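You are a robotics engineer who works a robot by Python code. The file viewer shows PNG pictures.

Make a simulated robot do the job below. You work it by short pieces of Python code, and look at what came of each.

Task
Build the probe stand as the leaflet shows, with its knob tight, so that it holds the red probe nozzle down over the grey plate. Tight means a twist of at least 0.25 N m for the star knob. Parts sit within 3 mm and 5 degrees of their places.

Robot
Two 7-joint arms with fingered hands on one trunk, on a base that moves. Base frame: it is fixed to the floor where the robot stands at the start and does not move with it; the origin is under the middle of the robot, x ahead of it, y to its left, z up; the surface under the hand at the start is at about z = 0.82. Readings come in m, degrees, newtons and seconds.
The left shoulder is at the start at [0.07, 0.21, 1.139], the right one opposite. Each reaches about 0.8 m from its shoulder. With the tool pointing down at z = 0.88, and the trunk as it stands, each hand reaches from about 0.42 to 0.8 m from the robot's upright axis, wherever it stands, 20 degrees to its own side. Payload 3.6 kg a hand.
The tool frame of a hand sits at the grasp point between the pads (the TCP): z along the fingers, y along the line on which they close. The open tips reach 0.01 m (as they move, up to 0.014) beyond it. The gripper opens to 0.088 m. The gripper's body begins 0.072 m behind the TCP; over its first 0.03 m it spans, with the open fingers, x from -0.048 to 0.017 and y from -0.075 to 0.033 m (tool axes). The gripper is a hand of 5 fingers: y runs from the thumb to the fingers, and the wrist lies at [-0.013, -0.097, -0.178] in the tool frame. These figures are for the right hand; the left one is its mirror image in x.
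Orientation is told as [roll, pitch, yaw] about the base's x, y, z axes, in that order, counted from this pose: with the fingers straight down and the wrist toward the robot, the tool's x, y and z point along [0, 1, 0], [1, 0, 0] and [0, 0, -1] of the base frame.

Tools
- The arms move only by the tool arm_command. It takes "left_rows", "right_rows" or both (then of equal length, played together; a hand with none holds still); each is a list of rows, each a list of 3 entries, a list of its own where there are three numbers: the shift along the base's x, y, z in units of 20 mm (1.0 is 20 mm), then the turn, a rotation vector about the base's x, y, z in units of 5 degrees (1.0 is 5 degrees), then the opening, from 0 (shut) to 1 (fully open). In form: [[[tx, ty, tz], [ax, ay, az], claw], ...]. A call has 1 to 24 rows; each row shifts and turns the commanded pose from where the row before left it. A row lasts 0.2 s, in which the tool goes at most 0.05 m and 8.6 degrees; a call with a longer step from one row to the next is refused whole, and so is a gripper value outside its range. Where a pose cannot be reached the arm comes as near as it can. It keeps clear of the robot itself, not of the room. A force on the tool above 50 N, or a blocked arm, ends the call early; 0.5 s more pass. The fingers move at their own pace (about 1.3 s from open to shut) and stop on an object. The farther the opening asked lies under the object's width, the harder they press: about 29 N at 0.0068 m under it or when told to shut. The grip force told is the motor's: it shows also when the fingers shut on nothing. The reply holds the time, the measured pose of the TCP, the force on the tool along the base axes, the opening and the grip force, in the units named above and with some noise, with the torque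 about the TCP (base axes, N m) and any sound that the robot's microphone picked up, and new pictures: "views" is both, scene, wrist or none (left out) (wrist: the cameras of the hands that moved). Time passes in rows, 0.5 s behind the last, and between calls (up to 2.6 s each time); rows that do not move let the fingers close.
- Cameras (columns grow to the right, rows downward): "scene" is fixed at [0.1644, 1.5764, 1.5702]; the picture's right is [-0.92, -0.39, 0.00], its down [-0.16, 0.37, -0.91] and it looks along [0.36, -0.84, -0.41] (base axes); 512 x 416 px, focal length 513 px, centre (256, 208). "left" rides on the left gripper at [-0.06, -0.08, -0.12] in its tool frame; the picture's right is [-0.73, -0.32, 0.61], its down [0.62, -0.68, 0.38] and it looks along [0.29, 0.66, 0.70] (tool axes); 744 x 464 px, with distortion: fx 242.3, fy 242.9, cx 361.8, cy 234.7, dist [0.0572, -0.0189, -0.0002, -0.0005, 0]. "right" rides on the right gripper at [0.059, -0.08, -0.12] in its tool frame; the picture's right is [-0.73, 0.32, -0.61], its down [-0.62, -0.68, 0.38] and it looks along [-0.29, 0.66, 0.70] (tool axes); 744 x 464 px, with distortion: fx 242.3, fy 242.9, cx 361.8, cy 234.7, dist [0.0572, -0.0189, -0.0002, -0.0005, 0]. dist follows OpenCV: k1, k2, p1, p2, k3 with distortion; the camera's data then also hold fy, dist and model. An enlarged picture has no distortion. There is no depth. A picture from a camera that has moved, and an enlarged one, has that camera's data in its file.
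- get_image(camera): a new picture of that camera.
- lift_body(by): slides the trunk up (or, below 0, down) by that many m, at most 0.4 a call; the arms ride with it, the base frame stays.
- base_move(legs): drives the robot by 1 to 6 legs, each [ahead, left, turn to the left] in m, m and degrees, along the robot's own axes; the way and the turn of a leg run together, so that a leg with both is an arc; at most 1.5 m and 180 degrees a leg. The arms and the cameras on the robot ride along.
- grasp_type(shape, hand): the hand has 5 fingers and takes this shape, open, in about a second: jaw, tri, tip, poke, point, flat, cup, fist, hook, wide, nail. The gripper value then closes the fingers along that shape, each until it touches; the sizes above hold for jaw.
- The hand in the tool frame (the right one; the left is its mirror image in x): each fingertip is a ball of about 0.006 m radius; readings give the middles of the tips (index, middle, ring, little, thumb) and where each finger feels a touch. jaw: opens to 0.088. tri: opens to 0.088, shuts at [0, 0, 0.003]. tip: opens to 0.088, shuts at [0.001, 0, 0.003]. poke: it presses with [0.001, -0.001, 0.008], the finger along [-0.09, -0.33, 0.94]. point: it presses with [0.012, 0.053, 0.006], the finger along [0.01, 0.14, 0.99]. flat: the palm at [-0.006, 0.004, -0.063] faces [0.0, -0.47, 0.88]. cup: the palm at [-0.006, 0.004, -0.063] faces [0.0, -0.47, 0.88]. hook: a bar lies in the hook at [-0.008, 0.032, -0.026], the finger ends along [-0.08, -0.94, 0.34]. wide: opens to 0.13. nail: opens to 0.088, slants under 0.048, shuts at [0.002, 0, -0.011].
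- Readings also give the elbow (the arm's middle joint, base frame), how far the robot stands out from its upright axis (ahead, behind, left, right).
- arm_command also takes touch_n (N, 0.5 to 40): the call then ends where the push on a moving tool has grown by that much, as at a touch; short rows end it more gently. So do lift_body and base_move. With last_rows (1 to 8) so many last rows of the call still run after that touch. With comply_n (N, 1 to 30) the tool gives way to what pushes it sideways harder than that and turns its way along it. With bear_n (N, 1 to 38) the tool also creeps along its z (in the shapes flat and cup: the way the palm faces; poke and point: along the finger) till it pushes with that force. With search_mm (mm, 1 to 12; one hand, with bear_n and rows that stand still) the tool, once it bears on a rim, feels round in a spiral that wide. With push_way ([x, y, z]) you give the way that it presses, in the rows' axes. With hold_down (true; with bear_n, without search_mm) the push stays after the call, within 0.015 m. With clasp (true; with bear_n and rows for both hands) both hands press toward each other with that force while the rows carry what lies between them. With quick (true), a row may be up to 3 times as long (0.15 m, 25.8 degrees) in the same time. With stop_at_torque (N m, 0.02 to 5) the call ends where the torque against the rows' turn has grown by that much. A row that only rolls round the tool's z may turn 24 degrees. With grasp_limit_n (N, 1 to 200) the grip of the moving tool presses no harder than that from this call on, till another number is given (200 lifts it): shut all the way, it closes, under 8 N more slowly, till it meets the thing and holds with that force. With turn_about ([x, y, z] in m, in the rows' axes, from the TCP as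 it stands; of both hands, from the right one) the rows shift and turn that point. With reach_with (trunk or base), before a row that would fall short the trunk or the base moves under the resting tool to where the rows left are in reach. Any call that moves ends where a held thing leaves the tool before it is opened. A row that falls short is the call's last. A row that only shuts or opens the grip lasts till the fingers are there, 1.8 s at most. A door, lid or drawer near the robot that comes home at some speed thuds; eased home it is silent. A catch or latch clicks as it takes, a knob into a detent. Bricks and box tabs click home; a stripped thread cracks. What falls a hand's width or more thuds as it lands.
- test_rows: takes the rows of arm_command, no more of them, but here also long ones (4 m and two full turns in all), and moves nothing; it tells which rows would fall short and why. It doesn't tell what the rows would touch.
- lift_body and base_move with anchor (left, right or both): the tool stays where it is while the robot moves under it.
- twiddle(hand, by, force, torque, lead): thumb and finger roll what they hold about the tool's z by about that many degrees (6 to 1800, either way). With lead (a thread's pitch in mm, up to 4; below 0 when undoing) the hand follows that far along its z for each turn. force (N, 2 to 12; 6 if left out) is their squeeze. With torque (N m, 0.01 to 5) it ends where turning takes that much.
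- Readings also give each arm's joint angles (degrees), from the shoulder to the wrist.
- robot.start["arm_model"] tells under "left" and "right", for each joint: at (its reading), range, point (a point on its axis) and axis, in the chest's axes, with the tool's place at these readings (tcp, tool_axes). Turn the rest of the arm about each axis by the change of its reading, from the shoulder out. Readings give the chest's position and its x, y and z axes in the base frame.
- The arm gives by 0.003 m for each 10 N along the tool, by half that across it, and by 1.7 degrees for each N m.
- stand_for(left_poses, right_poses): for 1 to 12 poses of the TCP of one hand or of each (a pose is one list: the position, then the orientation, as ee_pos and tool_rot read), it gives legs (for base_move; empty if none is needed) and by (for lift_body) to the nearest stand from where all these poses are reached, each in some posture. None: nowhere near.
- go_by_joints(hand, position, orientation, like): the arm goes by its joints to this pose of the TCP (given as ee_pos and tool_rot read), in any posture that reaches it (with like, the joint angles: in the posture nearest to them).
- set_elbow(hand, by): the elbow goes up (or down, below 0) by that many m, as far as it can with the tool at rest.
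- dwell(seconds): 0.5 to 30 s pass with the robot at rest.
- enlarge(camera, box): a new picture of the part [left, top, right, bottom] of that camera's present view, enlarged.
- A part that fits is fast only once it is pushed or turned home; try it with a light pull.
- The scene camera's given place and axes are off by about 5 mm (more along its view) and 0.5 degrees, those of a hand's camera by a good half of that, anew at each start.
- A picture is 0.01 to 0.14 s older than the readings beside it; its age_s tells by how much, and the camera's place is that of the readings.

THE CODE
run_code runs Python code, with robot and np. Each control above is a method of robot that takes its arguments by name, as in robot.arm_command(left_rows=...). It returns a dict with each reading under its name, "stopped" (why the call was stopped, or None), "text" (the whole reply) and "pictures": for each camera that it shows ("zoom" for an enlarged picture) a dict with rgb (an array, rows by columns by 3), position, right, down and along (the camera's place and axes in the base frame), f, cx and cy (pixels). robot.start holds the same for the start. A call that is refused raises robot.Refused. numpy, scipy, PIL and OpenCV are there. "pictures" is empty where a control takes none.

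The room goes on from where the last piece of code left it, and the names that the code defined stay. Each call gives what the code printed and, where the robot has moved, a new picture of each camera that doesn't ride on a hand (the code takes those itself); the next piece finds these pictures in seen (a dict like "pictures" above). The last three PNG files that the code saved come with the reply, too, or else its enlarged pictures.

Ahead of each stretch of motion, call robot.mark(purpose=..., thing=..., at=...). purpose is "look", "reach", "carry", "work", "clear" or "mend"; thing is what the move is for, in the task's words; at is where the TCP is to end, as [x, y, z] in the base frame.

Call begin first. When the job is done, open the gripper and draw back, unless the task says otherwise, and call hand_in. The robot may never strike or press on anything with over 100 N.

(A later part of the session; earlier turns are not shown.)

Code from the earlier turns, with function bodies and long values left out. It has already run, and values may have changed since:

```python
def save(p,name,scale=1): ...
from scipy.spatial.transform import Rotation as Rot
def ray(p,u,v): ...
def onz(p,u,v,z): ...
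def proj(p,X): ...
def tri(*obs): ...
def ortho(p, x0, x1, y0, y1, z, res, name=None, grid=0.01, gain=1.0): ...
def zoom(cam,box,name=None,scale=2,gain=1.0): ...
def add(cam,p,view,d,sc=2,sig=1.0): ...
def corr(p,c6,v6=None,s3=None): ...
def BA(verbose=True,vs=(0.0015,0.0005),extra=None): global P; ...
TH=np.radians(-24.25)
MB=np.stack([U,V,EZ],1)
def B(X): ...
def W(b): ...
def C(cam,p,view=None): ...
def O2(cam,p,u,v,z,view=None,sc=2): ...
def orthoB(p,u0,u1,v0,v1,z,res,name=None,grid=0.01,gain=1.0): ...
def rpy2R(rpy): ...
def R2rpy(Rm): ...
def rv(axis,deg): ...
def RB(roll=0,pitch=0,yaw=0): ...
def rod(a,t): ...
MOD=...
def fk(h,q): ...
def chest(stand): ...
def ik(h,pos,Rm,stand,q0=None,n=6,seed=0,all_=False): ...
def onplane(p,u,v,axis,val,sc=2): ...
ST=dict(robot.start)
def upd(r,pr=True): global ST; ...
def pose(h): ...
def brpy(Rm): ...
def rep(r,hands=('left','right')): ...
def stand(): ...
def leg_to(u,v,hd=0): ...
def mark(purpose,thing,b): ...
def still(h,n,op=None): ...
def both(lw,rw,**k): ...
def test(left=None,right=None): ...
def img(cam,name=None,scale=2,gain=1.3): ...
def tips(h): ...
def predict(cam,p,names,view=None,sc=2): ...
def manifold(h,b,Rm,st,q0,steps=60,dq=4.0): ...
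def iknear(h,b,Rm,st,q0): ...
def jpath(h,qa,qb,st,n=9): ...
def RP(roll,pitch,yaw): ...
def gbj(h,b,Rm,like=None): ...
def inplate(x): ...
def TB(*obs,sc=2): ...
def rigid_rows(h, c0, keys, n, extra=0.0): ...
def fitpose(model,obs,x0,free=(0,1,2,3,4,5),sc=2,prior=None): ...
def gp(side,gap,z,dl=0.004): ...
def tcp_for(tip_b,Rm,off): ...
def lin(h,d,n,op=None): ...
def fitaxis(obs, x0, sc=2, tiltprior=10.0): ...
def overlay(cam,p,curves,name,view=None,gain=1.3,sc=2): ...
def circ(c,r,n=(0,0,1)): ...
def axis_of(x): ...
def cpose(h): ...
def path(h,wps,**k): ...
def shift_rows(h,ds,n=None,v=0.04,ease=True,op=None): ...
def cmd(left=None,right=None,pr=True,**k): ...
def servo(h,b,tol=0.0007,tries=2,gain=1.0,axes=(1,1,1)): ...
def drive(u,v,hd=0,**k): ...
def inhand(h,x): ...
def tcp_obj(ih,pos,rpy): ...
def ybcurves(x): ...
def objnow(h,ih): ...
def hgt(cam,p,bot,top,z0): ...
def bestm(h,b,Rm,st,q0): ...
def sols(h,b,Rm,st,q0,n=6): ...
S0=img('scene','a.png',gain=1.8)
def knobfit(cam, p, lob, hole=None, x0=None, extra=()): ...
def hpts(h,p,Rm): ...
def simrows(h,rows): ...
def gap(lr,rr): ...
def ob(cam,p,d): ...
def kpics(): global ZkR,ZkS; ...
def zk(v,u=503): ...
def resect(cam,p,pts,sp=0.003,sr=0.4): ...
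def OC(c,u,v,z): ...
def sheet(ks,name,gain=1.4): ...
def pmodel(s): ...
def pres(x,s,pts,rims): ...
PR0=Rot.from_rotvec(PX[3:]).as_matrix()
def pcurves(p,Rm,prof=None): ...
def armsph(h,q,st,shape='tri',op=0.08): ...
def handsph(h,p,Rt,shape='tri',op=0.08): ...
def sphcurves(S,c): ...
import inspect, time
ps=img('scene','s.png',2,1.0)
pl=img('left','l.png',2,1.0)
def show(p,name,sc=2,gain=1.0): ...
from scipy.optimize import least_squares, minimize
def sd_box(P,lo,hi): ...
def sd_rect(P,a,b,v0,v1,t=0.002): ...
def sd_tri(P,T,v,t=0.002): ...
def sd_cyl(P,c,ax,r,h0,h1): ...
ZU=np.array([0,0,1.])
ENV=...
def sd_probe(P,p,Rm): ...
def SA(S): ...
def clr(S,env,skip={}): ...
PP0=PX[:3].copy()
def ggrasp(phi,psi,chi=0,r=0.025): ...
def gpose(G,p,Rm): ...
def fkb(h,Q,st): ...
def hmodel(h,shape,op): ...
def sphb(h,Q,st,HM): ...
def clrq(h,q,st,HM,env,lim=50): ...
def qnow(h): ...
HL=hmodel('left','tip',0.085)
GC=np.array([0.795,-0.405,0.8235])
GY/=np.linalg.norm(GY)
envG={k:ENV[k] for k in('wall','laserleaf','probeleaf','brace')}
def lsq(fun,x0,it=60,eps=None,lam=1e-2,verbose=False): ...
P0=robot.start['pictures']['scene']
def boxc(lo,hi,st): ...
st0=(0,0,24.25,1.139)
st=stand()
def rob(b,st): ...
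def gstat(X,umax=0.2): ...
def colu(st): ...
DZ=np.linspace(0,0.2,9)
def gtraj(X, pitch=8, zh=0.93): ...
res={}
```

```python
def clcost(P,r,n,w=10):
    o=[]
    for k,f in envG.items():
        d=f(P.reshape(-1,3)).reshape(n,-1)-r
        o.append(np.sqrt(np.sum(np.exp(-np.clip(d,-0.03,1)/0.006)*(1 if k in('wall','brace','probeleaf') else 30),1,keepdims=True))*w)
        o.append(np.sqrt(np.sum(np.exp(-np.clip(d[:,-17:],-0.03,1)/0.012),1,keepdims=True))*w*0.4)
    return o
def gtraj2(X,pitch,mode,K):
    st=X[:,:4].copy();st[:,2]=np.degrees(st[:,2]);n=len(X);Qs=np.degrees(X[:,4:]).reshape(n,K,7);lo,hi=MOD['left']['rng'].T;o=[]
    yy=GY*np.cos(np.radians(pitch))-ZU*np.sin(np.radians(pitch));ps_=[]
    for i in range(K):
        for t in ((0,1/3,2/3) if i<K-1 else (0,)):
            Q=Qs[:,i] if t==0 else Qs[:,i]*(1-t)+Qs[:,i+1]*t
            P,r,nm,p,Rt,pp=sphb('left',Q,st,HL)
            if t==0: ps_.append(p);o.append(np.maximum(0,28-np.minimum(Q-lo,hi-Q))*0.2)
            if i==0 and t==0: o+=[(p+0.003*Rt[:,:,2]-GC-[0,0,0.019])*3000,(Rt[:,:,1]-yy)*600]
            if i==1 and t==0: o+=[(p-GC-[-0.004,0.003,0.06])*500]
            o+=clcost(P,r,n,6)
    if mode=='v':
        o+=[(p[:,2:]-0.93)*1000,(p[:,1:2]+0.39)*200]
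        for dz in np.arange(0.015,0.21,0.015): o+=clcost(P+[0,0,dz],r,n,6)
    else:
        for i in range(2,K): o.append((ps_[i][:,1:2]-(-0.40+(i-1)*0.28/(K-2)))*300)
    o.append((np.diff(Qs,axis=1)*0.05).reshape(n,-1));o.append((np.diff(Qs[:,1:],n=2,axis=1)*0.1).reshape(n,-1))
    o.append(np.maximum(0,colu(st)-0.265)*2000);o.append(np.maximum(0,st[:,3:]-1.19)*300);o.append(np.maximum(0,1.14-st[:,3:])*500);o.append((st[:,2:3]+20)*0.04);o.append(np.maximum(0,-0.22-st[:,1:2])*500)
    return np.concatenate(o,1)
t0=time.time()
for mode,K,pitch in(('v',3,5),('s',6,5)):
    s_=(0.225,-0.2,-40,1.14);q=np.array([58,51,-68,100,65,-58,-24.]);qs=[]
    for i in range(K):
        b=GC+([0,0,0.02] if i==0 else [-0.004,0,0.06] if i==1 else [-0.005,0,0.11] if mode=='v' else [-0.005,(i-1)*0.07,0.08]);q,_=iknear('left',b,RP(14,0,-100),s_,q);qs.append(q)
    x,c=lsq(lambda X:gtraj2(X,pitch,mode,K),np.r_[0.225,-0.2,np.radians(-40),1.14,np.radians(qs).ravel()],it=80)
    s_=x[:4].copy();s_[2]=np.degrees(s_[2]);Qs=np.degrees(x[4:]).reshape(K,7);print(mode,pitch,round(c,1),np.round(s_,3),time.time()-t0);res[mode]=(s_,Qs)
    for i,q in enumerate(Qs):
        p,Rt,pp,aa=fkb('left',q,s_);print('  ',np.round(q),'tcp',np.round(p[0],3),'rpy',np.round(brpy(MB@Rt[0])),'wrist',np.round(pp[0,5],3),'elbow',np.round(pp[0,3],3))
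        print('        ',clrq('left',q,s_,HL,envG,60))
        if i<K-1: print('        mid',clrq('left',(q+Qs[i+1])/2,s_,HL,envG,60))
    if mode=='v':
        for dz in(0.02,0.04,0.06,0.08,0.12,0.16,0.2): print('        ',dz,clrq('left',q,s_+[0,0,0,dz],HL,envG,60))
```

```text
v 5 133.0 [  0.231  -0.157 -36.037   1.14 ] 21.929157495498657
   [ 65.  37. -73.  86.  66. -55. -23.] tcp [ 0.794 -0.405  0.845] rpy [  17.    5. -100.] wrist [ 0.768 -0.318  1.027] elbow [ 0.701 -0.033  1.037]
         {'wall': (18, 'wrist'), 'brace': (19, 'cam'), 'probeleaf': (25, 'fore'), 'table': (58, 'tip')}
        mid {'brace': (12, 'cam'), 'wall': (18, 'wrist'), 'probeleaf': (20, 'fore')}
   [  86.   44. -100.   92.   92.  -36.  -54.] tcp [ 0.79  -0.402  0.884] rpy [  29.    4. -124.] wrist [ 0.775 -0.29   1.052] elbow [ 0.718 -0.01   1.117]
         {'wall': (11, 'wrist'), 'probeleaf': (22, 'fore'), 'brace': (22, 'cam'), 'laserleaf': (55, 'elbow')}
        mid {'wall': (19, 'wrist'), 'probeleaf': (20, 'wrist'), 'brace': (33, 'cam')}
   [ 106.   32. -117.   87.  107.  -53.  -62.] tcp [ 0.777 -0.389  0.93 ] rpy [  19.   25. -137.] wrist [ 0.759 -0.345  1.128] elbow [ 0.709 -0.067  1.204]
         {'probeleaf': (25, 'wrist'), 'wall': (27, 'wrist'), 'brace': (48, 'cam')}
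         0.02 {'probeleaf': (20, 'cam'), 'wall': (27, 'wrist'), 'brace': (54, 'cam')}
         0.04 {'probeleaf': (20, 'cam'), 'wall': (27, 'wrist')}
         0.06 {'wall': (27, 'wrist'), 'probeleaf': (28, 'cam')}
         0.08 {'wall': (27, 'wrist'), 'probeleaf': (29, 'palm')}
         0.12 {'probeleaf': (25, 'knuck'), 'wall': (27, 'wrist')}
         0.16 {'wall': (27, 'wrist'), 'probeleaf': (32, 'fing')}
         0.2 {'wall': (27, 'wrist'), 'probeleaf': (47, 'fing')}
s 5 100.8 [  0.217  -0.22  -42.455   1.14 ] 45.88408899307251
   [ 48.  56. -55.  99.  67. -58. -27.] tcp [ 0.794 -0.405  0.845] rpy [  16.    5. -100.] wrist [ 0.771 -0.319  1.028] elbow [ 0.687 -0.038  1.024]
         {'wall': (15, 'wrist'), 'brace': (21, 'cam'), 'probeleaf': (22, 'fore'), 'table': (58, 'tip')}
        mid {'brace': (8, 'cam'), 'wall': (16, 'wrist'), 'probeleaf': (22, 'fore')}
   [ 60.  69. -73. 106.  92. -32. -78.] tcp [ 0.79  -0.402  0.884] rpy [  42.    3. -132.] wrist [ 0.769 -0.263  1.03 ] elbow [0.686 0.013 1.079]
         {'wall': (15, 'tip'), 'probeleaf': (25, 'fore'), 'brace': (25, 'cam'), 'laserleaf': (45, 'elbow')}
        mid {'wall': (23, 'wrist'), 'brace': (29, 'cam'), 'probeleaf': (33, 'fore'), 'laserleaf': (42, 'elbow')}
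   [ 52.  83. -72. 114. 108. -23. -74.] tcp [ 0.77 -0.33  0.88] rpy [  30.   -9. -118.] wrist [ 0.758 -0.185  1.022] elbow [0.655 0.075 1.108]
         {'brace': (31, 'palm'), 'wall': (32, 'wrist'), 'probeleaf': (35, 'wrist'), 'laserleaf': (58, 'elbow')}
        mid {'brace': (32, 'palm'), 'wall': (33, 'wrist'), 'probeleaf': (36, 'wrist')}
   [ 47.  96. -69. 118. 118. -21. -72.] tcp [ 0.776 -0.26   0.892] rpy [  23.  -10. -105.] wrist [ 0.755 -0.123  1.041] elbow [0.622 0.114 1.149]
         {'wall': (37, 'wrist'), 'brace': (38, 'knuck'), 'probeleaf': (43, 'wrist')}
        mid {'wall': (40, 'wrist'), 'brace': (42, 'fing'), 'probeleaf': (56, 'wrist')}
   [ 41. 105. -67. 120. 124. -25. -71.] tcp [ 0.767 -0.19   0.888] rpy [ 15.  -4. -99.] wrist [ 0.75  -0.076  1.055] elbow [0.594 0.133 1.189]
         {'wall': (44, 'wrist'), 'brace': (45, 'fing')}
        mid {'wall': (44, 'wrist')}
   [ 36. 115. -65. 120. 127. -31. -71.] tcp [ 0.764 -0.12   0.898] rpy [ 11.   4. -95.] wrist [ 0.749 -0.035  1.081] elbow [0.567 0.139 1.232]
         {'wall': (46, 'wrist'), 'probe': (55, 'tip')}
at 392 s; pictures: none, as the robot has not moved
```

```python
print('cabinet',[np.round(O2('left',pl,u,v,0),2) for u,v in((1400,143),(1300,15),(1487,122))])
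def rel2b(st,b,Rm,st2):
    Rz=rv(ZU,st2[2]-st[2]);return Rz@(np.array(b)-[st[0],st[1],0])+[st2[0],st2[1],0],MB@Rz@MB.T@Rm
def follow(h,rows,st,q0,start=None):
    p,Rm=start or cpose(h);p=p.copy();q=np.array(q0,float);out=[]
    for row in rows:
        p=p+0.02*np.array(row[0]);Rm=Rot.from_rotvec(np.radians(5*np.array(row[1]))).as_matrix()@Rm;q,e=iknear(h,B(p),Rm,st,q);out.append(q)
        if e>0.002: print('short',e)
    return np.array(out)
def cst():
    c=B(ST['chest position']);ax=np.array(ST['chest axes'])[0];return np.array([c[0],c[1],np.degrees(np.arctan2(ax[1],ax[0])-TH),c[2]])
def arc(s0,s1,n=16):
    s0=np.array(s0,float);s1=np.array(s1,float);t=np.radians(s1[2]-s0[2]);d=complex(*(s1[:2]-s0[:2]));out=[]
    for f in np.linspace(0,1,n):
        z=d*((np.exp(1j*t*f)-1)/(np.exp(1j*t)-1) if abs(t)>1e-6 else f);out.append([s0[0]+z.real,s0[1]+z.imag,s0[2]+np.degrees(t)*f,s0[3]])
    return np.array(out)
def worst(h,Q,S_,HM,env,lim=80):
    P,r,nm,p,Rt,pp=sphb(h,Q,S_,HM);out={}
    for k,f in env.items():
        d=f(P.reshape(-1,3)).reshape(len(P),-1)-r;i,j=np.unravel_index(d.argmin(),d.shape);out[k]=(round(d[i,j]*1000),nm[j],int(i))
    return {k:v for k,v in sorted(out.items(),key=lambda t:t[1][0]) if v[0]<lim}
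SG=np.array([0.22,-0.2,-41,1.14]);s0=cst();print(np.round(s0,3))
HR=hmodel('right','tri',0.06)
bl,Rl=rel2b(SG,[0.70,-0.07,1.0],RB(11,4,-92),s0);print(np.round(bl,3),np.round(brpy(Rl)))
wl=[(bl,Rl,1.0)];wr=[([0.425,0.14,0.99],None,None),([0.36,0.06,1.04],RB(0,0,25),None)]
lr,rr=both(wl,wr);print(len(lr));ql=follow('left',lr,s0,qnow('left'));qr=follow('right',rr,s0,qnow('right'));print(np.round(ql[-1]),np.round(qr[-1]))
print(worst('left',ql,s0,HL,ENV),worst('right',qr,s0,HR,ENV))
A=arc(s0,SG);print(np.round(A[::3],2),np.round(colu(A).max(),3))
print(worst('left',np.tile(ql[-1],(16,1)),A,HL,ENV),worst('right',np.tile(qr[-1],(16,1)),A,HR,ENV))
print('r elbow',np.round(fkb('right',qr[-1],SG)[2][0,3],2),'r tcp',np.round(fkb('right',qr[-1],SG)[0],2),'l elbow',np.round(fkb('left',ql[-1],SG)[2][0,3],2))
t=test(left=lr,right=rr);print(t.keys())
s_,Qs=res['s'];wp=[(fkb('left',q,s_)[0][0],MB@fkb('left',q,s_)[1][0],None) for q in Qs[::-1]]
st_=(W([0.70,-0.07,1.0]),RB(11,4,-92));rows=path('left',wp,start=st_);qq=follow('left',rows,SG,ql[-1],st_)
for q in qq[::2]: print(np.round(q),np.round(fkb('left',q,SG)[0][0],3),np.round(fkb('left',q,SG)[2][0,3],2),clrq('left',q,SG,HL,envG,40))
```

```text
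cabinet [array([-0.21, -0.54,  0.  ]), array([-0.21, -0.97,  0.  ]), array([-0.32, -0.52,  0.  ])]
[-0.091  0.241  6.335  1.142]
[0.139 0.682 1.   ] [ 11.   4. -45.]
13
[105. 124. -89. 133. 108. -74. -45.] [ 98.  76. -82. 133.  79. -72.  41.]
{'rack': (70, 'tip', 3)} {'arm': (35, 'tip', 0), 'plate': (58, 'tip', 0), 'pins': (60, 'tip', 0)}
[[ -0.09   0.24   6.34   1.14]
 [ -0.     0.18  -3.13   1.14]
 [  0.08   0.1  -12.6    1.14]
 [  0.14   0.01 -22.07   1.14]
 [  0.19  -0.09 -31.53   1.14]
 [  0.22  -0.2  -41.     1.14]] 0.265
{'laserleaf': (49, 'tip', 13), 'probeleaf': (61, 'fing', 15), 'rack': (68, 'tip', 3)} {}
r elbow [ 0.02 -0.69  1.16] r tcp [[ 0.39 -0.65  1.04]] l elbow [0.48 0.21 1.1 ]
test: every row is in reach
left fingertips at the last pose, as now bent (base frame): [[0.42, 0.536, 0.995], [0.407, 0.566, 1.04], [0.418, 0.573, 1.051], [0.426, 0.576, 1.058], [0.396, 0.598, 1.0]]
right fingertips at the last pose, as now bent (base frame): [[0.381, -0.086, 1.037], [0.383, -0.1, 1.037], [0.348, -0.115, 1.087], [0.347, -0.125, 1.092], [0.324, -0.094, 1.038]]
dict_keys(['stopped', 'text', 'every row is in reach', 'left fingertips at the last pose, as now bent (base frame)', 'right fingertips at the last pose, as now bent (base frame)', 'pictures'])
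[104. 123. -94. 131. 106. -71. -48.] [ 0.714 -0.071  0.978] [0.49 0.21 1.1 ] {}
[ 103.  115. -107.  124.  100.  -59.  -52.] [ 0.749 -0.095  0.916] [0.53 0.2  1.11] {'probe': (39, 'tip')}
[ 103.  106. -114.  120.  100.  -48.  -52.] [ 0.767 -0.143  0.893] [0.57 0.18 1.11] {'wall': (39, 'wrist')}
[ 104.   97. -120.  119.  102.  -33.  -54.] [ 0.771 -0.215  0.889] [0.61 0.15 1.12] {'wall': (38, 'wrist')}
[ 103.   85. -123.  116.  107.  -21.  -62.] [ 0.775 -0.282  0.89 ] [0.65 0.11 1.13] {'wall': (33, 'wrist'), 'probeleaf': (35, 'wrist'), 'brace': (35, 'knuck')}
[  98.   74. -122.  112.  112.  -15.  -74.] [ 0.772 -0.34   0.881] [0.68 0.06 1.14] {'wall': (30, 'wrist'), 'brace': (34, 'palm'), 'probeleaf': (36, 'wrist')}
[  98.   64. -121.  105.  109.  -15.  -77.] [ 0.786 -0.389  0.883] [0.7  0.01 1.15] {'wall': (19, 'wrist'), 'brace': (20, 'cam'), 'probeleaf': (23, 'fore')}
[ 102.   59. -126.  104.  102.  -15.  -68.] [ 0.79  -0.403  0.883] [ 0.71 -0.01  1.16] {'probeleaf': (16, 'fore'), 'wall': (17, 'tip'), 'brace': (18, 'cam')}
[ 108.   53. -134.  103.   92.  -15.  -43.] [ 0.791 -0.405  0.877] [ 0.71 -0.04  1.18] {'brace': (7, 'cam'), 'probeleaf': (13, 'fore'), 'wall': (22, 'wrist')}
[ 109.   49. -136.  100.   88.  -17.  -25.] [ 0.792 -0.406  0.864] [ 0.71 -0.06  1.19] {'brace': (7, 'cam'), 'probeleaf': (14, 'fore'), 'wall': (21, 'wrist')}
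[ 107.   46. -136.   97.   90.  -20.  -16.] [ 0.794 -0.405  0.849] [ 0.71 -0.08  1.19] {'probeleaf': (15, 'fore'), 'wall': (16, 'wrist'), 'brace': (18, 'cam')}
at 392 s; pictures: scene
```

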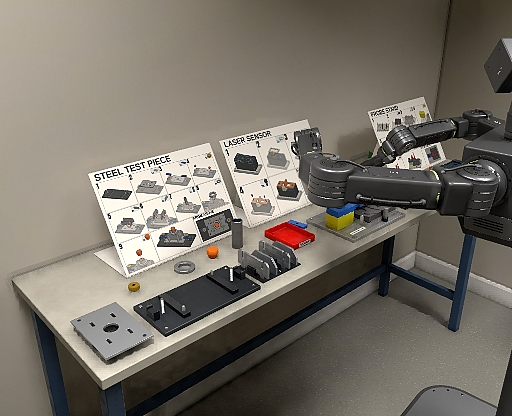

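```python
for SG in (np.array([0.245,-0.22,-30,1.14]),np.array([0.25,-0.19,-30,1.14]),np.array([0.235,-0.19,-36,1.14])):
    bs,Rs_=np.array([0.705,-0.075,0.985]),RB(8,0,-88)
    bl,Rl=rel2b(SG,bs,Rs_,s0);print('\n',SG,np.round(bl,3),np.round(brpy(Rl)))
    wl=[(bl,Rl,1.0)];wr=[([0.425,0.14,0.99],None,None),([0.35,0.04,1.04],RB(0,0,25),None)]
    lr,rr=both(wl,wr);ql=follow('left',lr,s0,qnow('left'));qr=follow('right',rr,s0,qnow('right'));print(len(lr),np.round(ql[-1]),np.round(qr[-1]))
    print(worst('left',ql,s0,HL,ENV),worst('right',qr,s0,HR,ENV))
    A=arc(s0,SG);print(np.round(colu(A).max(),3),worst('left',np.tile(ql[-1],(16,1)),A,HL,ENV),worst('right',np.tile(qr[-1],(16,1)),A,HR,ENV))
    st_=(W(bs),Rs_);rows=path('left',wp,start=st_);qq=follow('left',rows,SG,ql[-1],st_)
    for q in qq[[3,6,10,14,-1]]: print(np.round(q),np.round(fkb('left',q,SG)[0][0],3),np.round(fkb('left',q,SG)[2][0,3],2),clrq('left',q,SG,HL,envG,40))
    p,Rt,_,_=fkb('left',qq[-1],SG)
    print([(round(m[2][2],2),round(m[0]),clrq('left',m[1],SG,HL,{'p':ENV['probeleaf']},90)['p'][0]) for m in manifold('left',p[0],MB@Rt[0],SG,qq[-1],steps=40,dq=6)[::4]])
```

```text
[  0.245  -0.22  -30.      1.14 ] [0.193 0.63  0.985] [  8.   0. -52.]
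11 [100. 112. -93. 132. 109. -64. -43.] [ 98.  81. -81. 135.  81. -71.  38.]
{'rack': (64, 'tip', 3)} {'arm': (38, 'tip', 0), 'plate': (62, 'tip', 0), 'pins': (62, 'tip', 0)}
0.266 {'laserleaf': (42, 'tip', 13), 'rack': (60, 'tip', 4), 'knob': (62, 'tip', 6), 'probeleaf': (66, 'fing', 15), 'arm': (79, 'tip', 6)} {}
[  94.   93. -106.  121.  100.  -48.  -49.] [ 0.765 -0.124  0.897] [0.57 0.19 1.13] {}
[  91.   81. -109.  119.  101.  -28.  -52.] [ 0.772 -0.226  0.89 ] [0.62 0.15 1.13] {'wall': (36, 'wrist')}
[  86.   61. -107.  110.  101.  -19.  -65.] [ 0.774 -0.346  0.881] [0.69 0.06 1.12] {'wall': (28, 'wrist'), 'probeleaf': (36, 'wrist'), 'laserleaf': (37, 'elbow'), 'brace': (37, 'palm')}
[  90.   48. -109.  102.   92.  -22.  -62.] [ 0.79  -0.403  0.883] [ 0.71 -0.    1.13] {'brace': (17, 'cam'), 'wall': (18, 'tip'), 'probeleaf': (19, 'fore')}
[  91.   38. -113.   93.   82.  -34.  -16.] [ 0.794 -0.405  0.845] [ 0.72 -0.05  1.14] {'probeleaf': (12, 'fore'), 'wall': (15, 'wrist'), 'brace': (21, 'cam')}
[(np.float64(0.91), -6, 0), (np.float64(0.94), 3, 17), (np.float64(0.97), 12, 25), (np.float64(1.02), 22, 26), (np.float64(1.06), 31, 23), (np.float64(1.1), 40, 16), (np.float64(1.16), 26, 12), (np.float64(1.2), 11, 16), (np.float64(1.22), 0, 16), (np.float64(1.24), -4, 15)]

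 [  0.25  -0.19 -30.     1.14] [0.207 0.603 0.985] [  8.   0. -52.]
10 [100. 107. -94. 135. 106. -61. -35.] [ 98.  81. -81. 135.  81. -71.  38.]
{'rack': (65, 'tip', 3)} {'arm': (39, 'tip', 0), 'plate': (63, 'tip', 0), 'pins': (63, 'tip', 0)}
0.271 {'laserleaf': (42, 'tip', 13), 'knob': (57, 'tip', 6), 'rack': (61, 'tip', 3), 'probeleaf': (66, 'fing', 15), 'arm': (78, 'tip', 6)} {}
[  93.   89. -105.  122.   95.  -46.  -41.] [ 0.765 -0.124  0.897] [0.6  0.21 1.13] {'wall': (39, 'wrist'), 'laserleaf': (39, 'fore')}
[  89.   76. -107.  119.   93.  -27.  -42.] [ 0.772 -0.226  0.89 ] [0.65 0.16 1.13] {'wall': (35, 'wrist')}
[  85.   56. -106.  108.   93.  -19.  -55.] [ 0.774 -0.346  0.881] [0.7  0.07 1.12] {'laserleaf': (20, 'elbow'), 'wall': (27, 'wrist'), 'probeleaf': (37, 'wrist'), 'brace': (37, 'palm')}
[  88.   43. -107.   99.   88.  -23.  -57.] [ 0.79  -0.403  0.883] [0.72 0.   1.12] {'brace': (17, 'cam'), 'wall': (18, 'tip'), 'probeleaf': (24, 'fore')}
[  88.   34. -108.   89.   80.  -36.  -15.] [ 0.794 -0.405  0.845] [ 0.72 -0.05  1.12] {'wall': (15, 'wrist'), 'probeleaf': (16, 'fore'), 'brace': (21, 'cam')}
[(np.float64(0.91), -5, 0), (np.float64(0.93), 3, 19), (np.float64(0.97), 12, 28), (np.float64(1.01), 21, 29), (np.float64(1.06), 30, 26), (np.float64(1.1), 40, 19), (np.float64(1.16), 26, 15), (np.float64(1.2), 12, 17), (np.float64(1.22), 2, 16), (np.float64(1.23), -3, 15), (np.float64(1.24), -5, 14)]

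 [  0.235  -0.19  -36.      1.14 ] [0.179 0.642 0.985] [  8.   0. -46.]
11 [101. 116. -93. 134. 107. -64. -39.] [ 98.  81. -81. 135.  81. -71.  38.]
{'rack': (66, 'tip', 3)} {'arm': (38, 'tip', 0), 'plate': (62, 'tip', 0), 'pins': (62, 'tip', 0)}
0.269 {'laserleaf': (39, 'tip', 13), 'rack': (56, 'tip', 4), 'probeleaf': (66, 'fing', 15), 'knob': (71, 'tip', 7)} {}
[  96.   98. -108.  122.   97.  -48.  -45.] [ 0.765 -0.124  0.897] [0.58 0.2  1.13] {'wall': (39, 'wrist')}
[  94.   85. -112.  119.   97.  -28.  -47.] [ 0.772 -0.226  0.89 ] [0.64 0.16 1.13] {'wall': (36, 'wrist')}
[  90.   64. -111.  110.   99.  -17.  -61.] [ 0.774 -0.346  0.881] [0.7  0.06 1.13] {'wall': (27, 'wrist'), 'laserleaf': (31, 'elbow'), 'probeleaf': (36, 'wrist'), 'brace': (37, 'palm')}
[  92.   52. -113.  101.   91.  -20.  -58.] [ 0.79  -0.403  0.883] [ 0.72 -0.    1.14] {'brace': (17, 'cam'), 'wall': (18, 'tip'), 'probeleaf': (21, 'fore')}
[  93.   42. -115.   93.   82.  -33.  -14.] [ 0.794 -0.405  0.845] [ 0.72 -0.05  1.14] {'wall': (15, 'wrist'), 'probeleaf': (15, 'fore'), 'brace': (21, 'cam')}
[(np.float64(0.9), -7, -2), (np.float64(0.93), 1, 18), (np.float64(0.96), 10, 27), (np.float64(1.01), 19, 29), (np.float64(1.05), 28, 27), (np.float64(1.09), 37, 21), (np.float64(1.13), 37, 15), (np.float64(1.18), 16, 17), (np.float64(1.22), 2, 18), (np.float64(1.23), -5, 17)]
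at 392 s; pictures: none, as the robot has not moved
```

```python
SG=np.array([0.245,-0.21,-31,1.14]);s0=cst()
bs,Rs_=np.array([0.70,-0.075,0.99]),RB(8,0,-88)
bl,Rl=rel2b(SG,bs,Rs_,s0)
wl=[(bl,Rl,1.0)];wr=[([0.428,0.142,0.985],None,None),([0.355,0.045,1.04],RB(0,0,25),None)]
lr,rr=both(wl,wr);t=test(left=lr,right=rr)
if 'every row' in t['text']:
    mark('reach','green rest',bl)
    qp=follow('left',lr,s0,qnow('left'))[-1]
    cmd(left=lr,right=rr)
    print('pred',np.round(qp),'real',qnow('left'),qnow('right'))
    A=arc(cst(),SG);print(np.round(colu(A).max(),3),worst('left',np.tile(qnow('left'),(16,1)),A,HL,ENV),worst('right',np.tile(qnow('right'),(16,1)),A,HR,ENV))
    print(leg_to(*SG[:3]))
```

```text
test: every row is in reach
left fingertips at the last pose, as now bent (base frame): [[0.439, 0.461, 0.987], [0.431, 0.496, 1.029], [0.443, 0.503, 1.039], [0.451, 0.506, 1.046], [0.422, 0.526, 0.987]]
right fingertips at the last pose, as now bent (base frame): [[0.371, -0.098, 1.037], [0.372, -0.112, 1.037], [0.337, -0.127, 1.087], [0.336, -0.137, 1.092], [0.313, -0.106, 1.038]]
t 394.5 stopped: None
  left [0.1898 0.6263 0.9872] [  8.1  -0.2 -50.7] F [ 0.3 -0.1 -0.4] T [-0.    0.01  0.  ] op 0.0869 gf 0.0 q [ 98. 112. -90. 133. 110. -64. -41.]
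  right [0.3558 0.045  1.0388] [ 0.3  0.1 25. ] F [0.7 0.6 0.9] T [-0.01 -0.04  0.04] op 0.0455 gf 0.1 q [105.  79. -88. 133.  81. -70.  39.]
   left joints allow a turn about the tool's z of [40.0, -30.0]
   right joints allow a turn about the tool's z of [20.0, -100.0]
   lag mm left [ 1.1  2.1 -2.8]
   lag mm right [ 0.8  0.  -1.2]
pred [101. 112. -93. 134. 109. -64. -40.] real [ 98.1 112.2 -89.6 133.3 110.3 -63.7 -41.3] [105.   79.3 -88.2 133.3  81.4 -70.1  38.6]
0.268 {'laserleaf': (45, 'tip', 13), 'rack': (64, 'tip', 4), 'probeleaf': (66, 'fing', 15), 'knob': (66, 'tip', 6)} {}
[0.4382223981143964, -0.3766250075706614, -37.45]
at 395 s; pictures: scene
```

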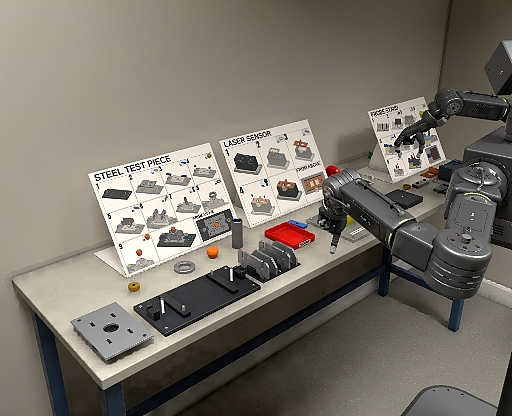

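```python
mark('reach','green rest',bs)
r=drive(*SG[:3]); print(np.round(cst(),3))
G1=img('left','l.png',2,1.4)
```

```text
t 398.2 stopped: None
  left [ 0.6973 -0.0991  0.9882] [  7.9  -0.3 -89.6] F [-0.4  0.  -0.7] T [0.02 0.02 0.01] op 0.0869 gf 0.1 q [ 98. 112. -90. 133. 110. -64. -42.]
  right [ 0.4614 -0.6587  1.0391] [  0.2  -0.2 -14.1] F [-0.6  0.1  0.3] T [0.03 0.03 0.03] op 0.0455 gf 0.1 q [105.  79. -88. 134.  81. -70.  39.]
[  0.231  -0.221 -32.45    1.136]
[  0.234  -0.221 -32.683   1.136]
at 398 s; pictures: scene, l.png
```

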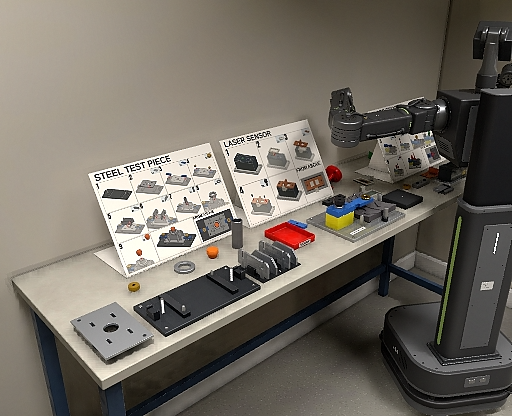

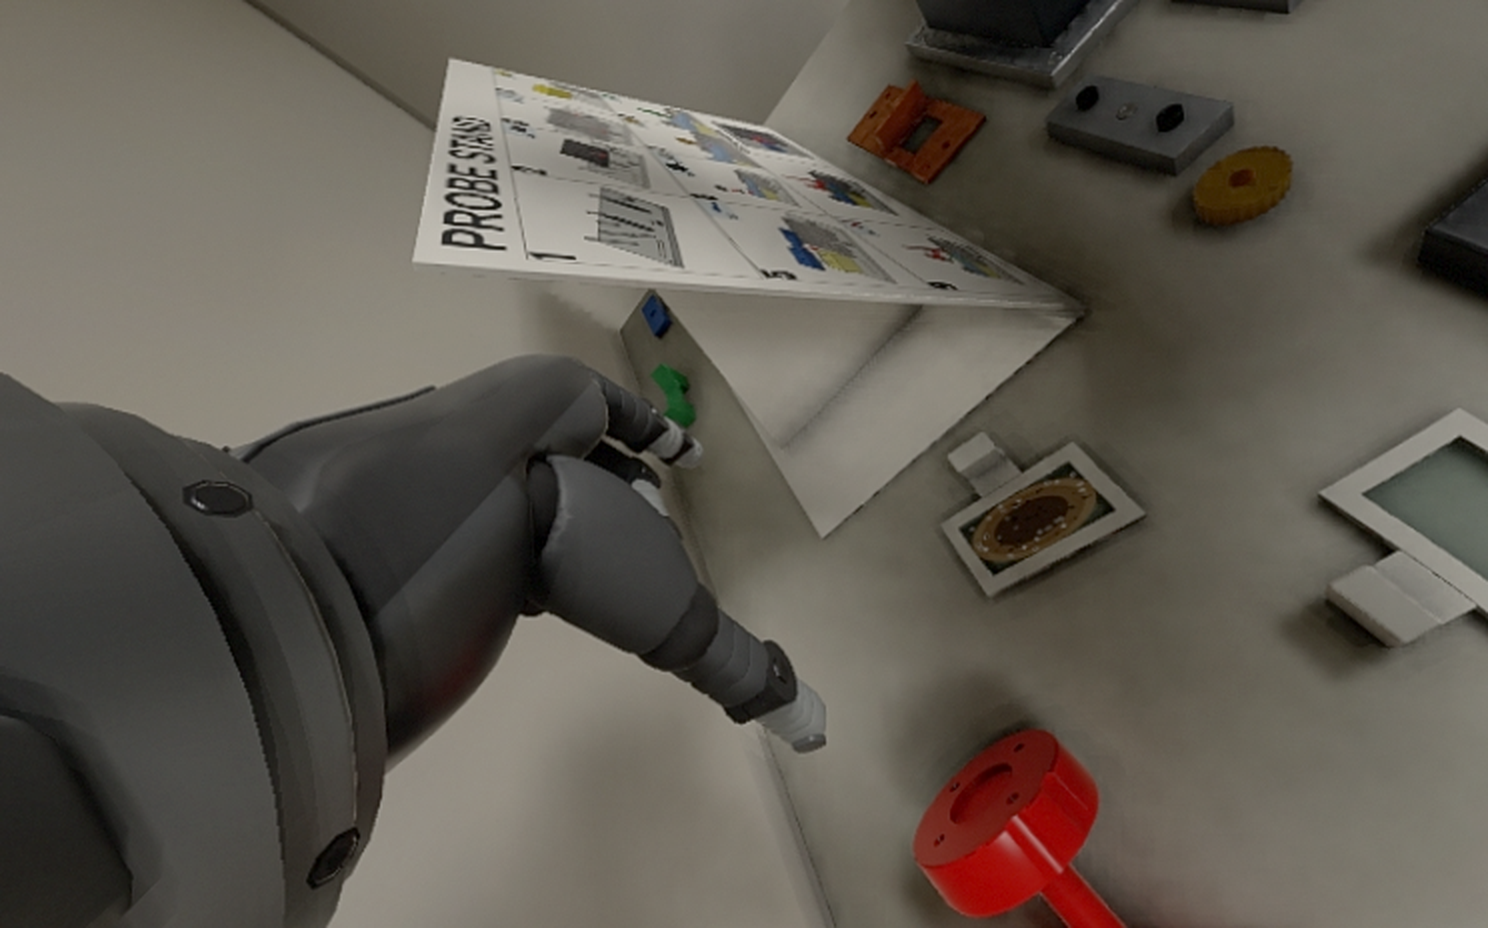

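```python
def envcurves():
    L=lambda *p:np.concatenate([np.linspace(p[i],p[i+1],15) for i in range(len(p)-1)])
    return [(L([0.5425,-0.183,0.8235],[0.686,-0.183,1.09],[0.686,-0.61,1.09],[0.5425,-0.61,0.8235],[0.5425,-0.183,0.8235]),(255,0,0)),
     (L([0.5425,-0.265,0.8235],[0.7276,-0.265,0.8235],[0.662,-0.265,1.045]),(0,0,255)),(L([0.841,0.1,0.8235],[0.841,-0.627,0.8235],[0.5,-0.627,0.8235]),(0,255,0)),(L([0.845,-1.04,0.6],[0.845,-1.04,1.4]),(255,255,0))]
overlay('left',G1,envcurves()+pcurves(PP0,PR0),'a.png',gain=1.4)
GZ1=zoom('left',[235,115,435,285],'b.png',gain=1.5)
GZ2=zoom('left',[305,165,375,225],'c.png',gain=1.5)
GR1=img('right')
```

```text
at 398 s; pictures: a.png, b.png, c.png
```

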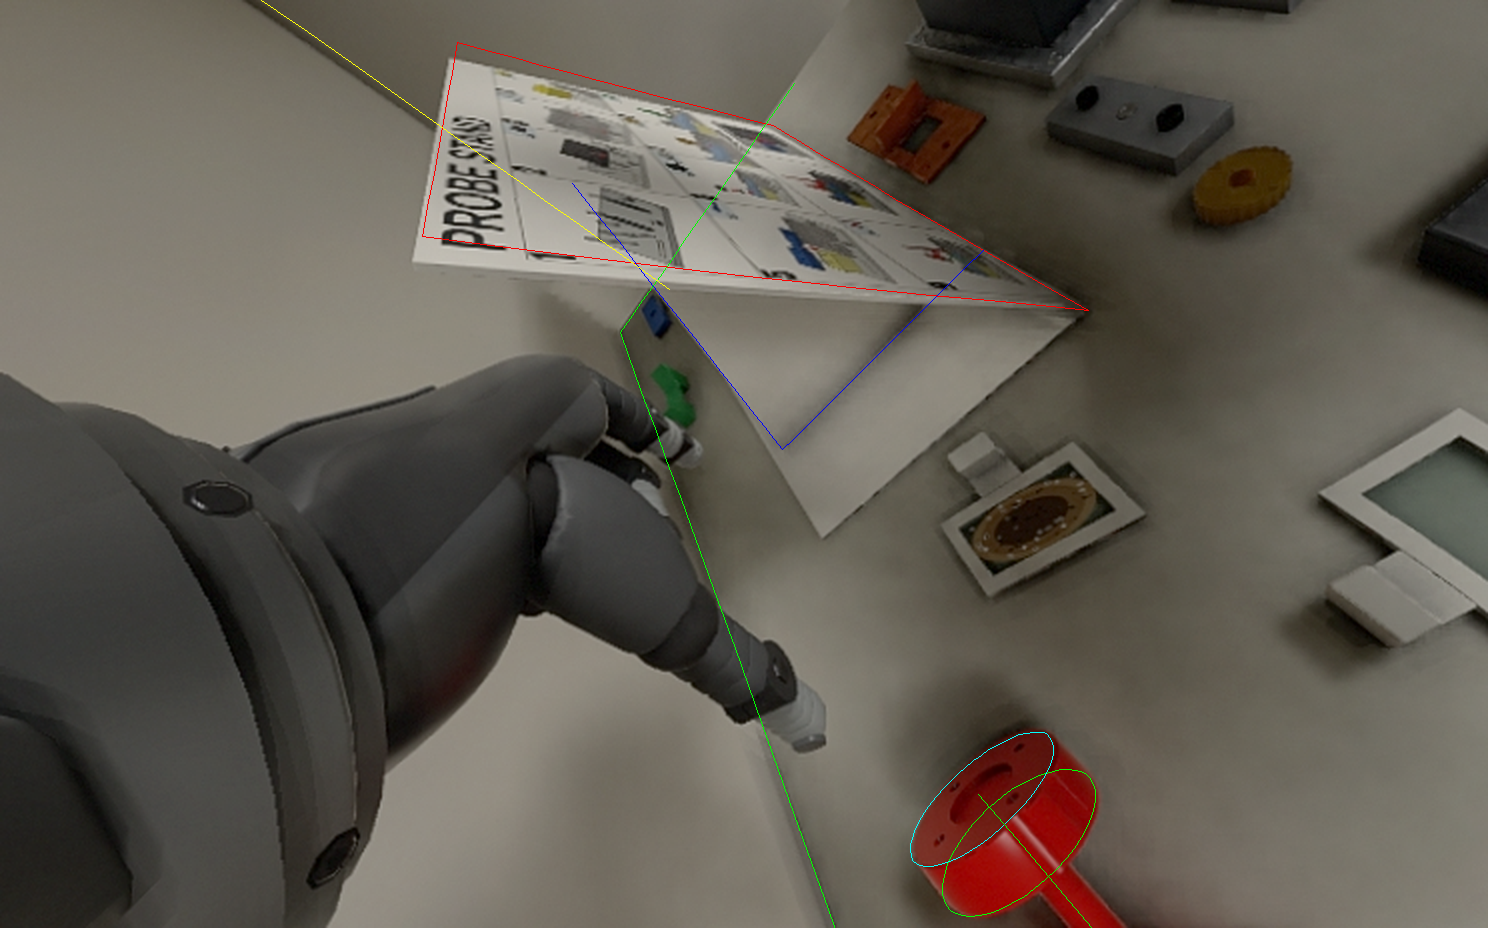

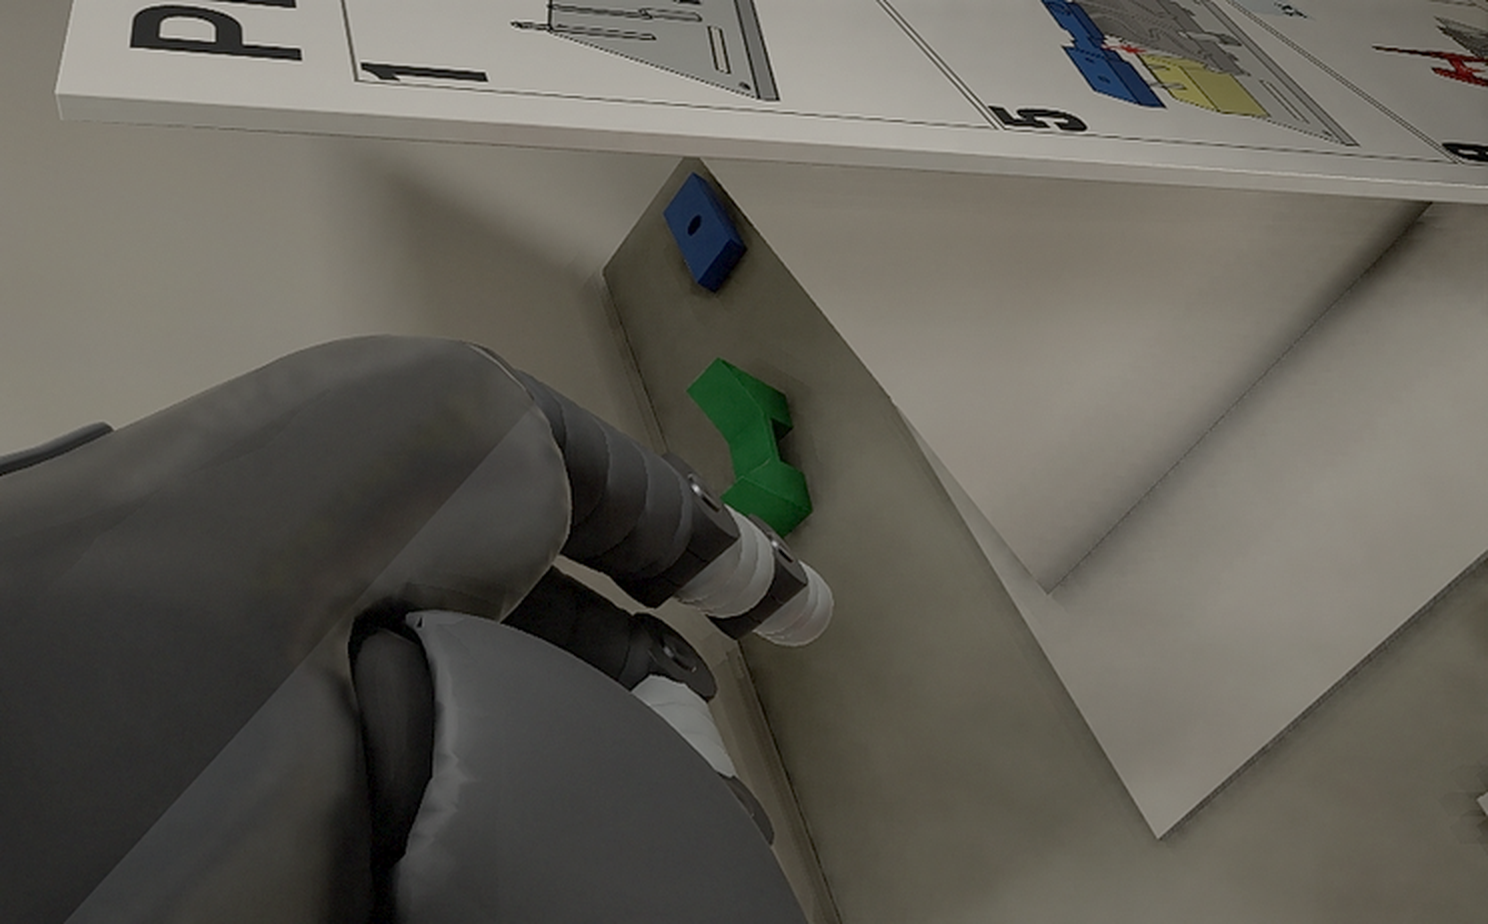

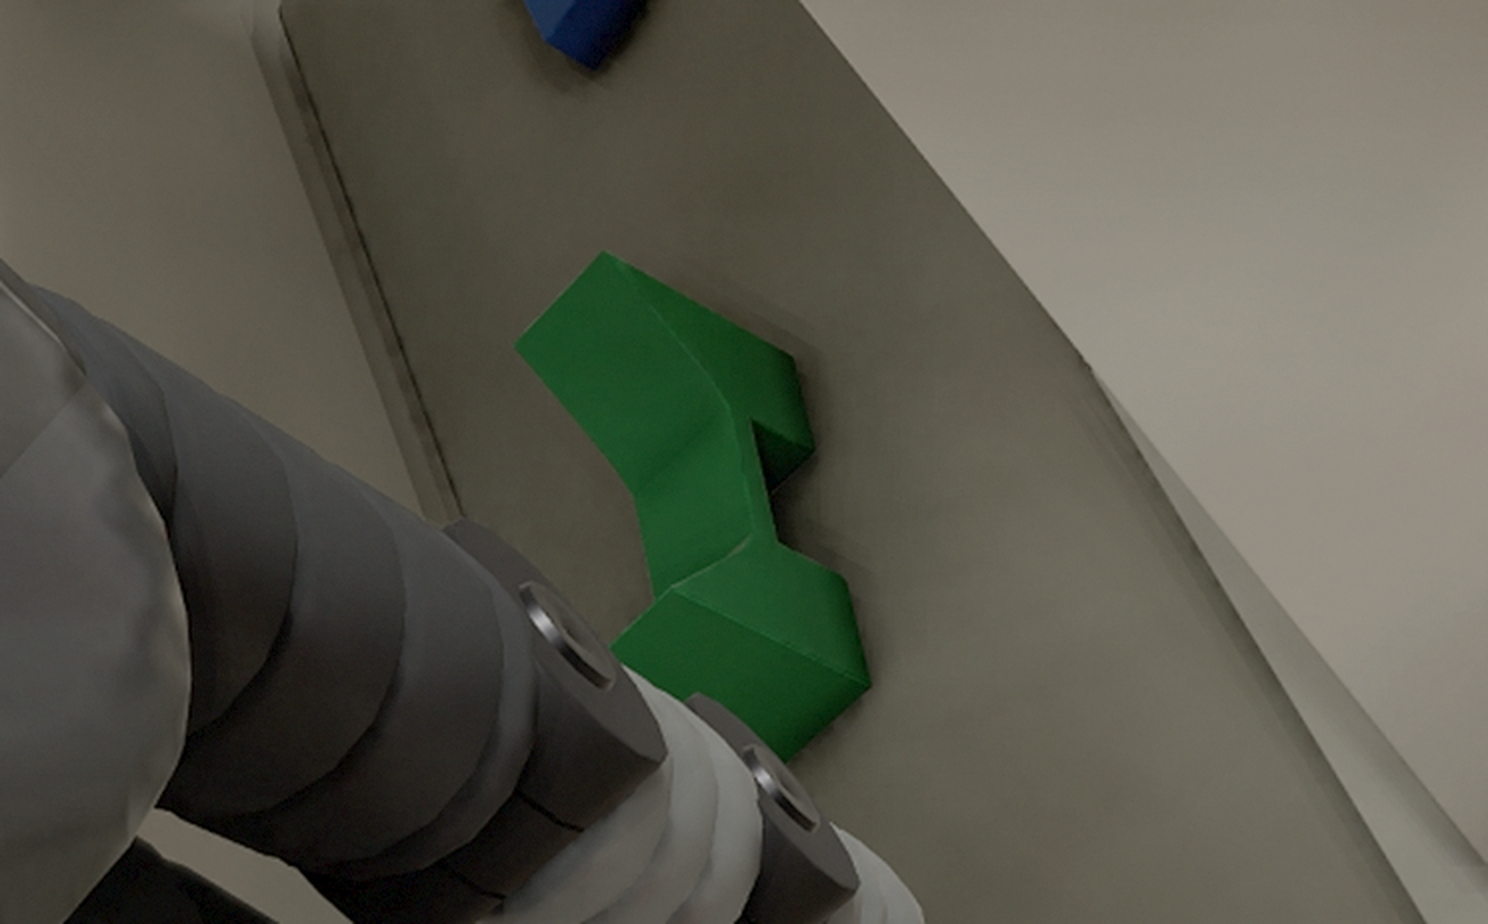

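```python
print('topL',TB(('left',G1,414,262),('scene',ps,736,223)),'topR',TB(('left',G1,449,58),('scene',ps,847,194)))
def onv(cam,p,u,v,V):
    o,d=ray(C(cam,p),u/2,v/2);o=B(o);d=B(d);return np.round(o+d*(V-o[1])/d[1],4)
print('bottomL',O2('left',G1,1082,305,0.826),'sheet corner',O2('left',G1,822,537,0.8245),'brace foot',O2('left',GZ1,1048,593,0.8255))
for V in(-0.183,):
    print([onv('left',GZ1,u,v,V) for u,v in((56,92),(62,118),(700,157),(1480,200))])
print([onv('left',GZ1,u,v,-0.265) for u,v in((700,157),(893,402))])
for k,uv in dict(nb=(868,686),nl=(845,577),fl=(813,447),fb=(793,357)).items(): print(k,np.round(O2('left',GZ2,*uv,0.8235),4))
print('tab',[np.round(O2('left',GZ2,u,v,0.8235),4) for u,v in((282,10),(458,515),(252,30),(422,515))])
def gmodel(L,T,H,gw,gh):
    return {'nb':[L/2,-T/2,0],'nl':[gw/2,-T/2,0],'fl':[-gw/2,-T/2,0],'fb':[-L/2,-T/2,0],'nt':[L/2,-T/2,H],'ntw':[L/2,T/2,H],'ft':[-L/2,-T/2,H],'ftw':[-L/2,T/2,H],'ng':[gw/2,-T/2,gh],'fg':[-gw/2,-T/2,gh],'nbw':[L/2,T/2,0],'fbw':[-L/2,T/2,0],'nlw':[gw/2,T/2,0],'flw':[-gw/2,T/2,0],'ngw':[gw/2,T/2,gh],'fgw':[-gw/2,T/2,gh]}
# model x: toward near (+v) end; y must be z cross x = toward -u -> mirror sign
def gm(s): return {k:np.array([v[0],-v[1],v[2]]) for k,v in gmodel(*s).items()}
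gobs=ob('left',GZ2,dict(nb=(868,686),nl=(845,577),fl=(813,447),fb=(793,357),nt=(672,587),ntw=(611,648),ft=(604,251),ftw=(516,345),ng=(778,542),fg=(751,420)))
def gres(y,obs):
    M=gm(y[3:8]);Rz=rv(ZU,y[2]);o=[]
    for cam,p,k,u,v in obs:
        oo,d=ray(C(cam,p),u/2,v/2);o+=list(np.cross(d,W(np.r_[y[:2],0.8235]+Rz@M[k])-oo)*1000)
    return np.array(o)
s=least_squares(gres,[0.795,-0.405,80,0.06,0.02,0.033,0.022,0.012],args=(gobs,),x_scale=[.001,.001,1,.001,.001,.001,.001,.001]);print(np.round(s.x,4),np.round(np.abs(s.fun).max(),2))
show(GR1,'r.png',gain=1.4)
```

```text
topL (array([ 0.6933, -0.1821,  1.0888]), [0.7, 0.7]) topR (array([ 0.6966, -0.5947,  1.089 ]), [3.0, 3.0])
bottomL [ 0.5427 -0.1864  0.826 ] sheet corner [ 0.736  -0.1821  0.8245] brace foot [ 0.7271 -0.2642  0.8255]
[array([ 0.694 , -0.183 ,  1.0895]), array([ 0.6965, -0.183 ,  1.088 ]), array([ 0.6602, -0.183 ,  1.0251]), array([ 0.5923, -0.183 ,  0.9092])]
[array([ 0.6796, -0.265 ,  0.9871]), array([ 0.7022, -0.265 ,  0.912 ])]
nb [ 0.7888 -0.3747  0.8235]
nl [ 0.7851 -0.3936  0.8235]
fl [ 0.7809 -0.4181  0.8235]
fb [ 0.7776 -0.4355  0.8235]
tab [array([ 0.8406, -0.6301,  0.8235]), array([ 0.8421, -0.4782,  0.8235]), array([ 0.8485, -0.6354,  0.8235]), array([ 0.8487, -0.4864,  0.8235])]
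[ 0.7909 -0.4066 81.8136  0.0619  0.0157  0.0328  0.0243  0.0113] 1.79
at 398 s; pictures: r.png
```

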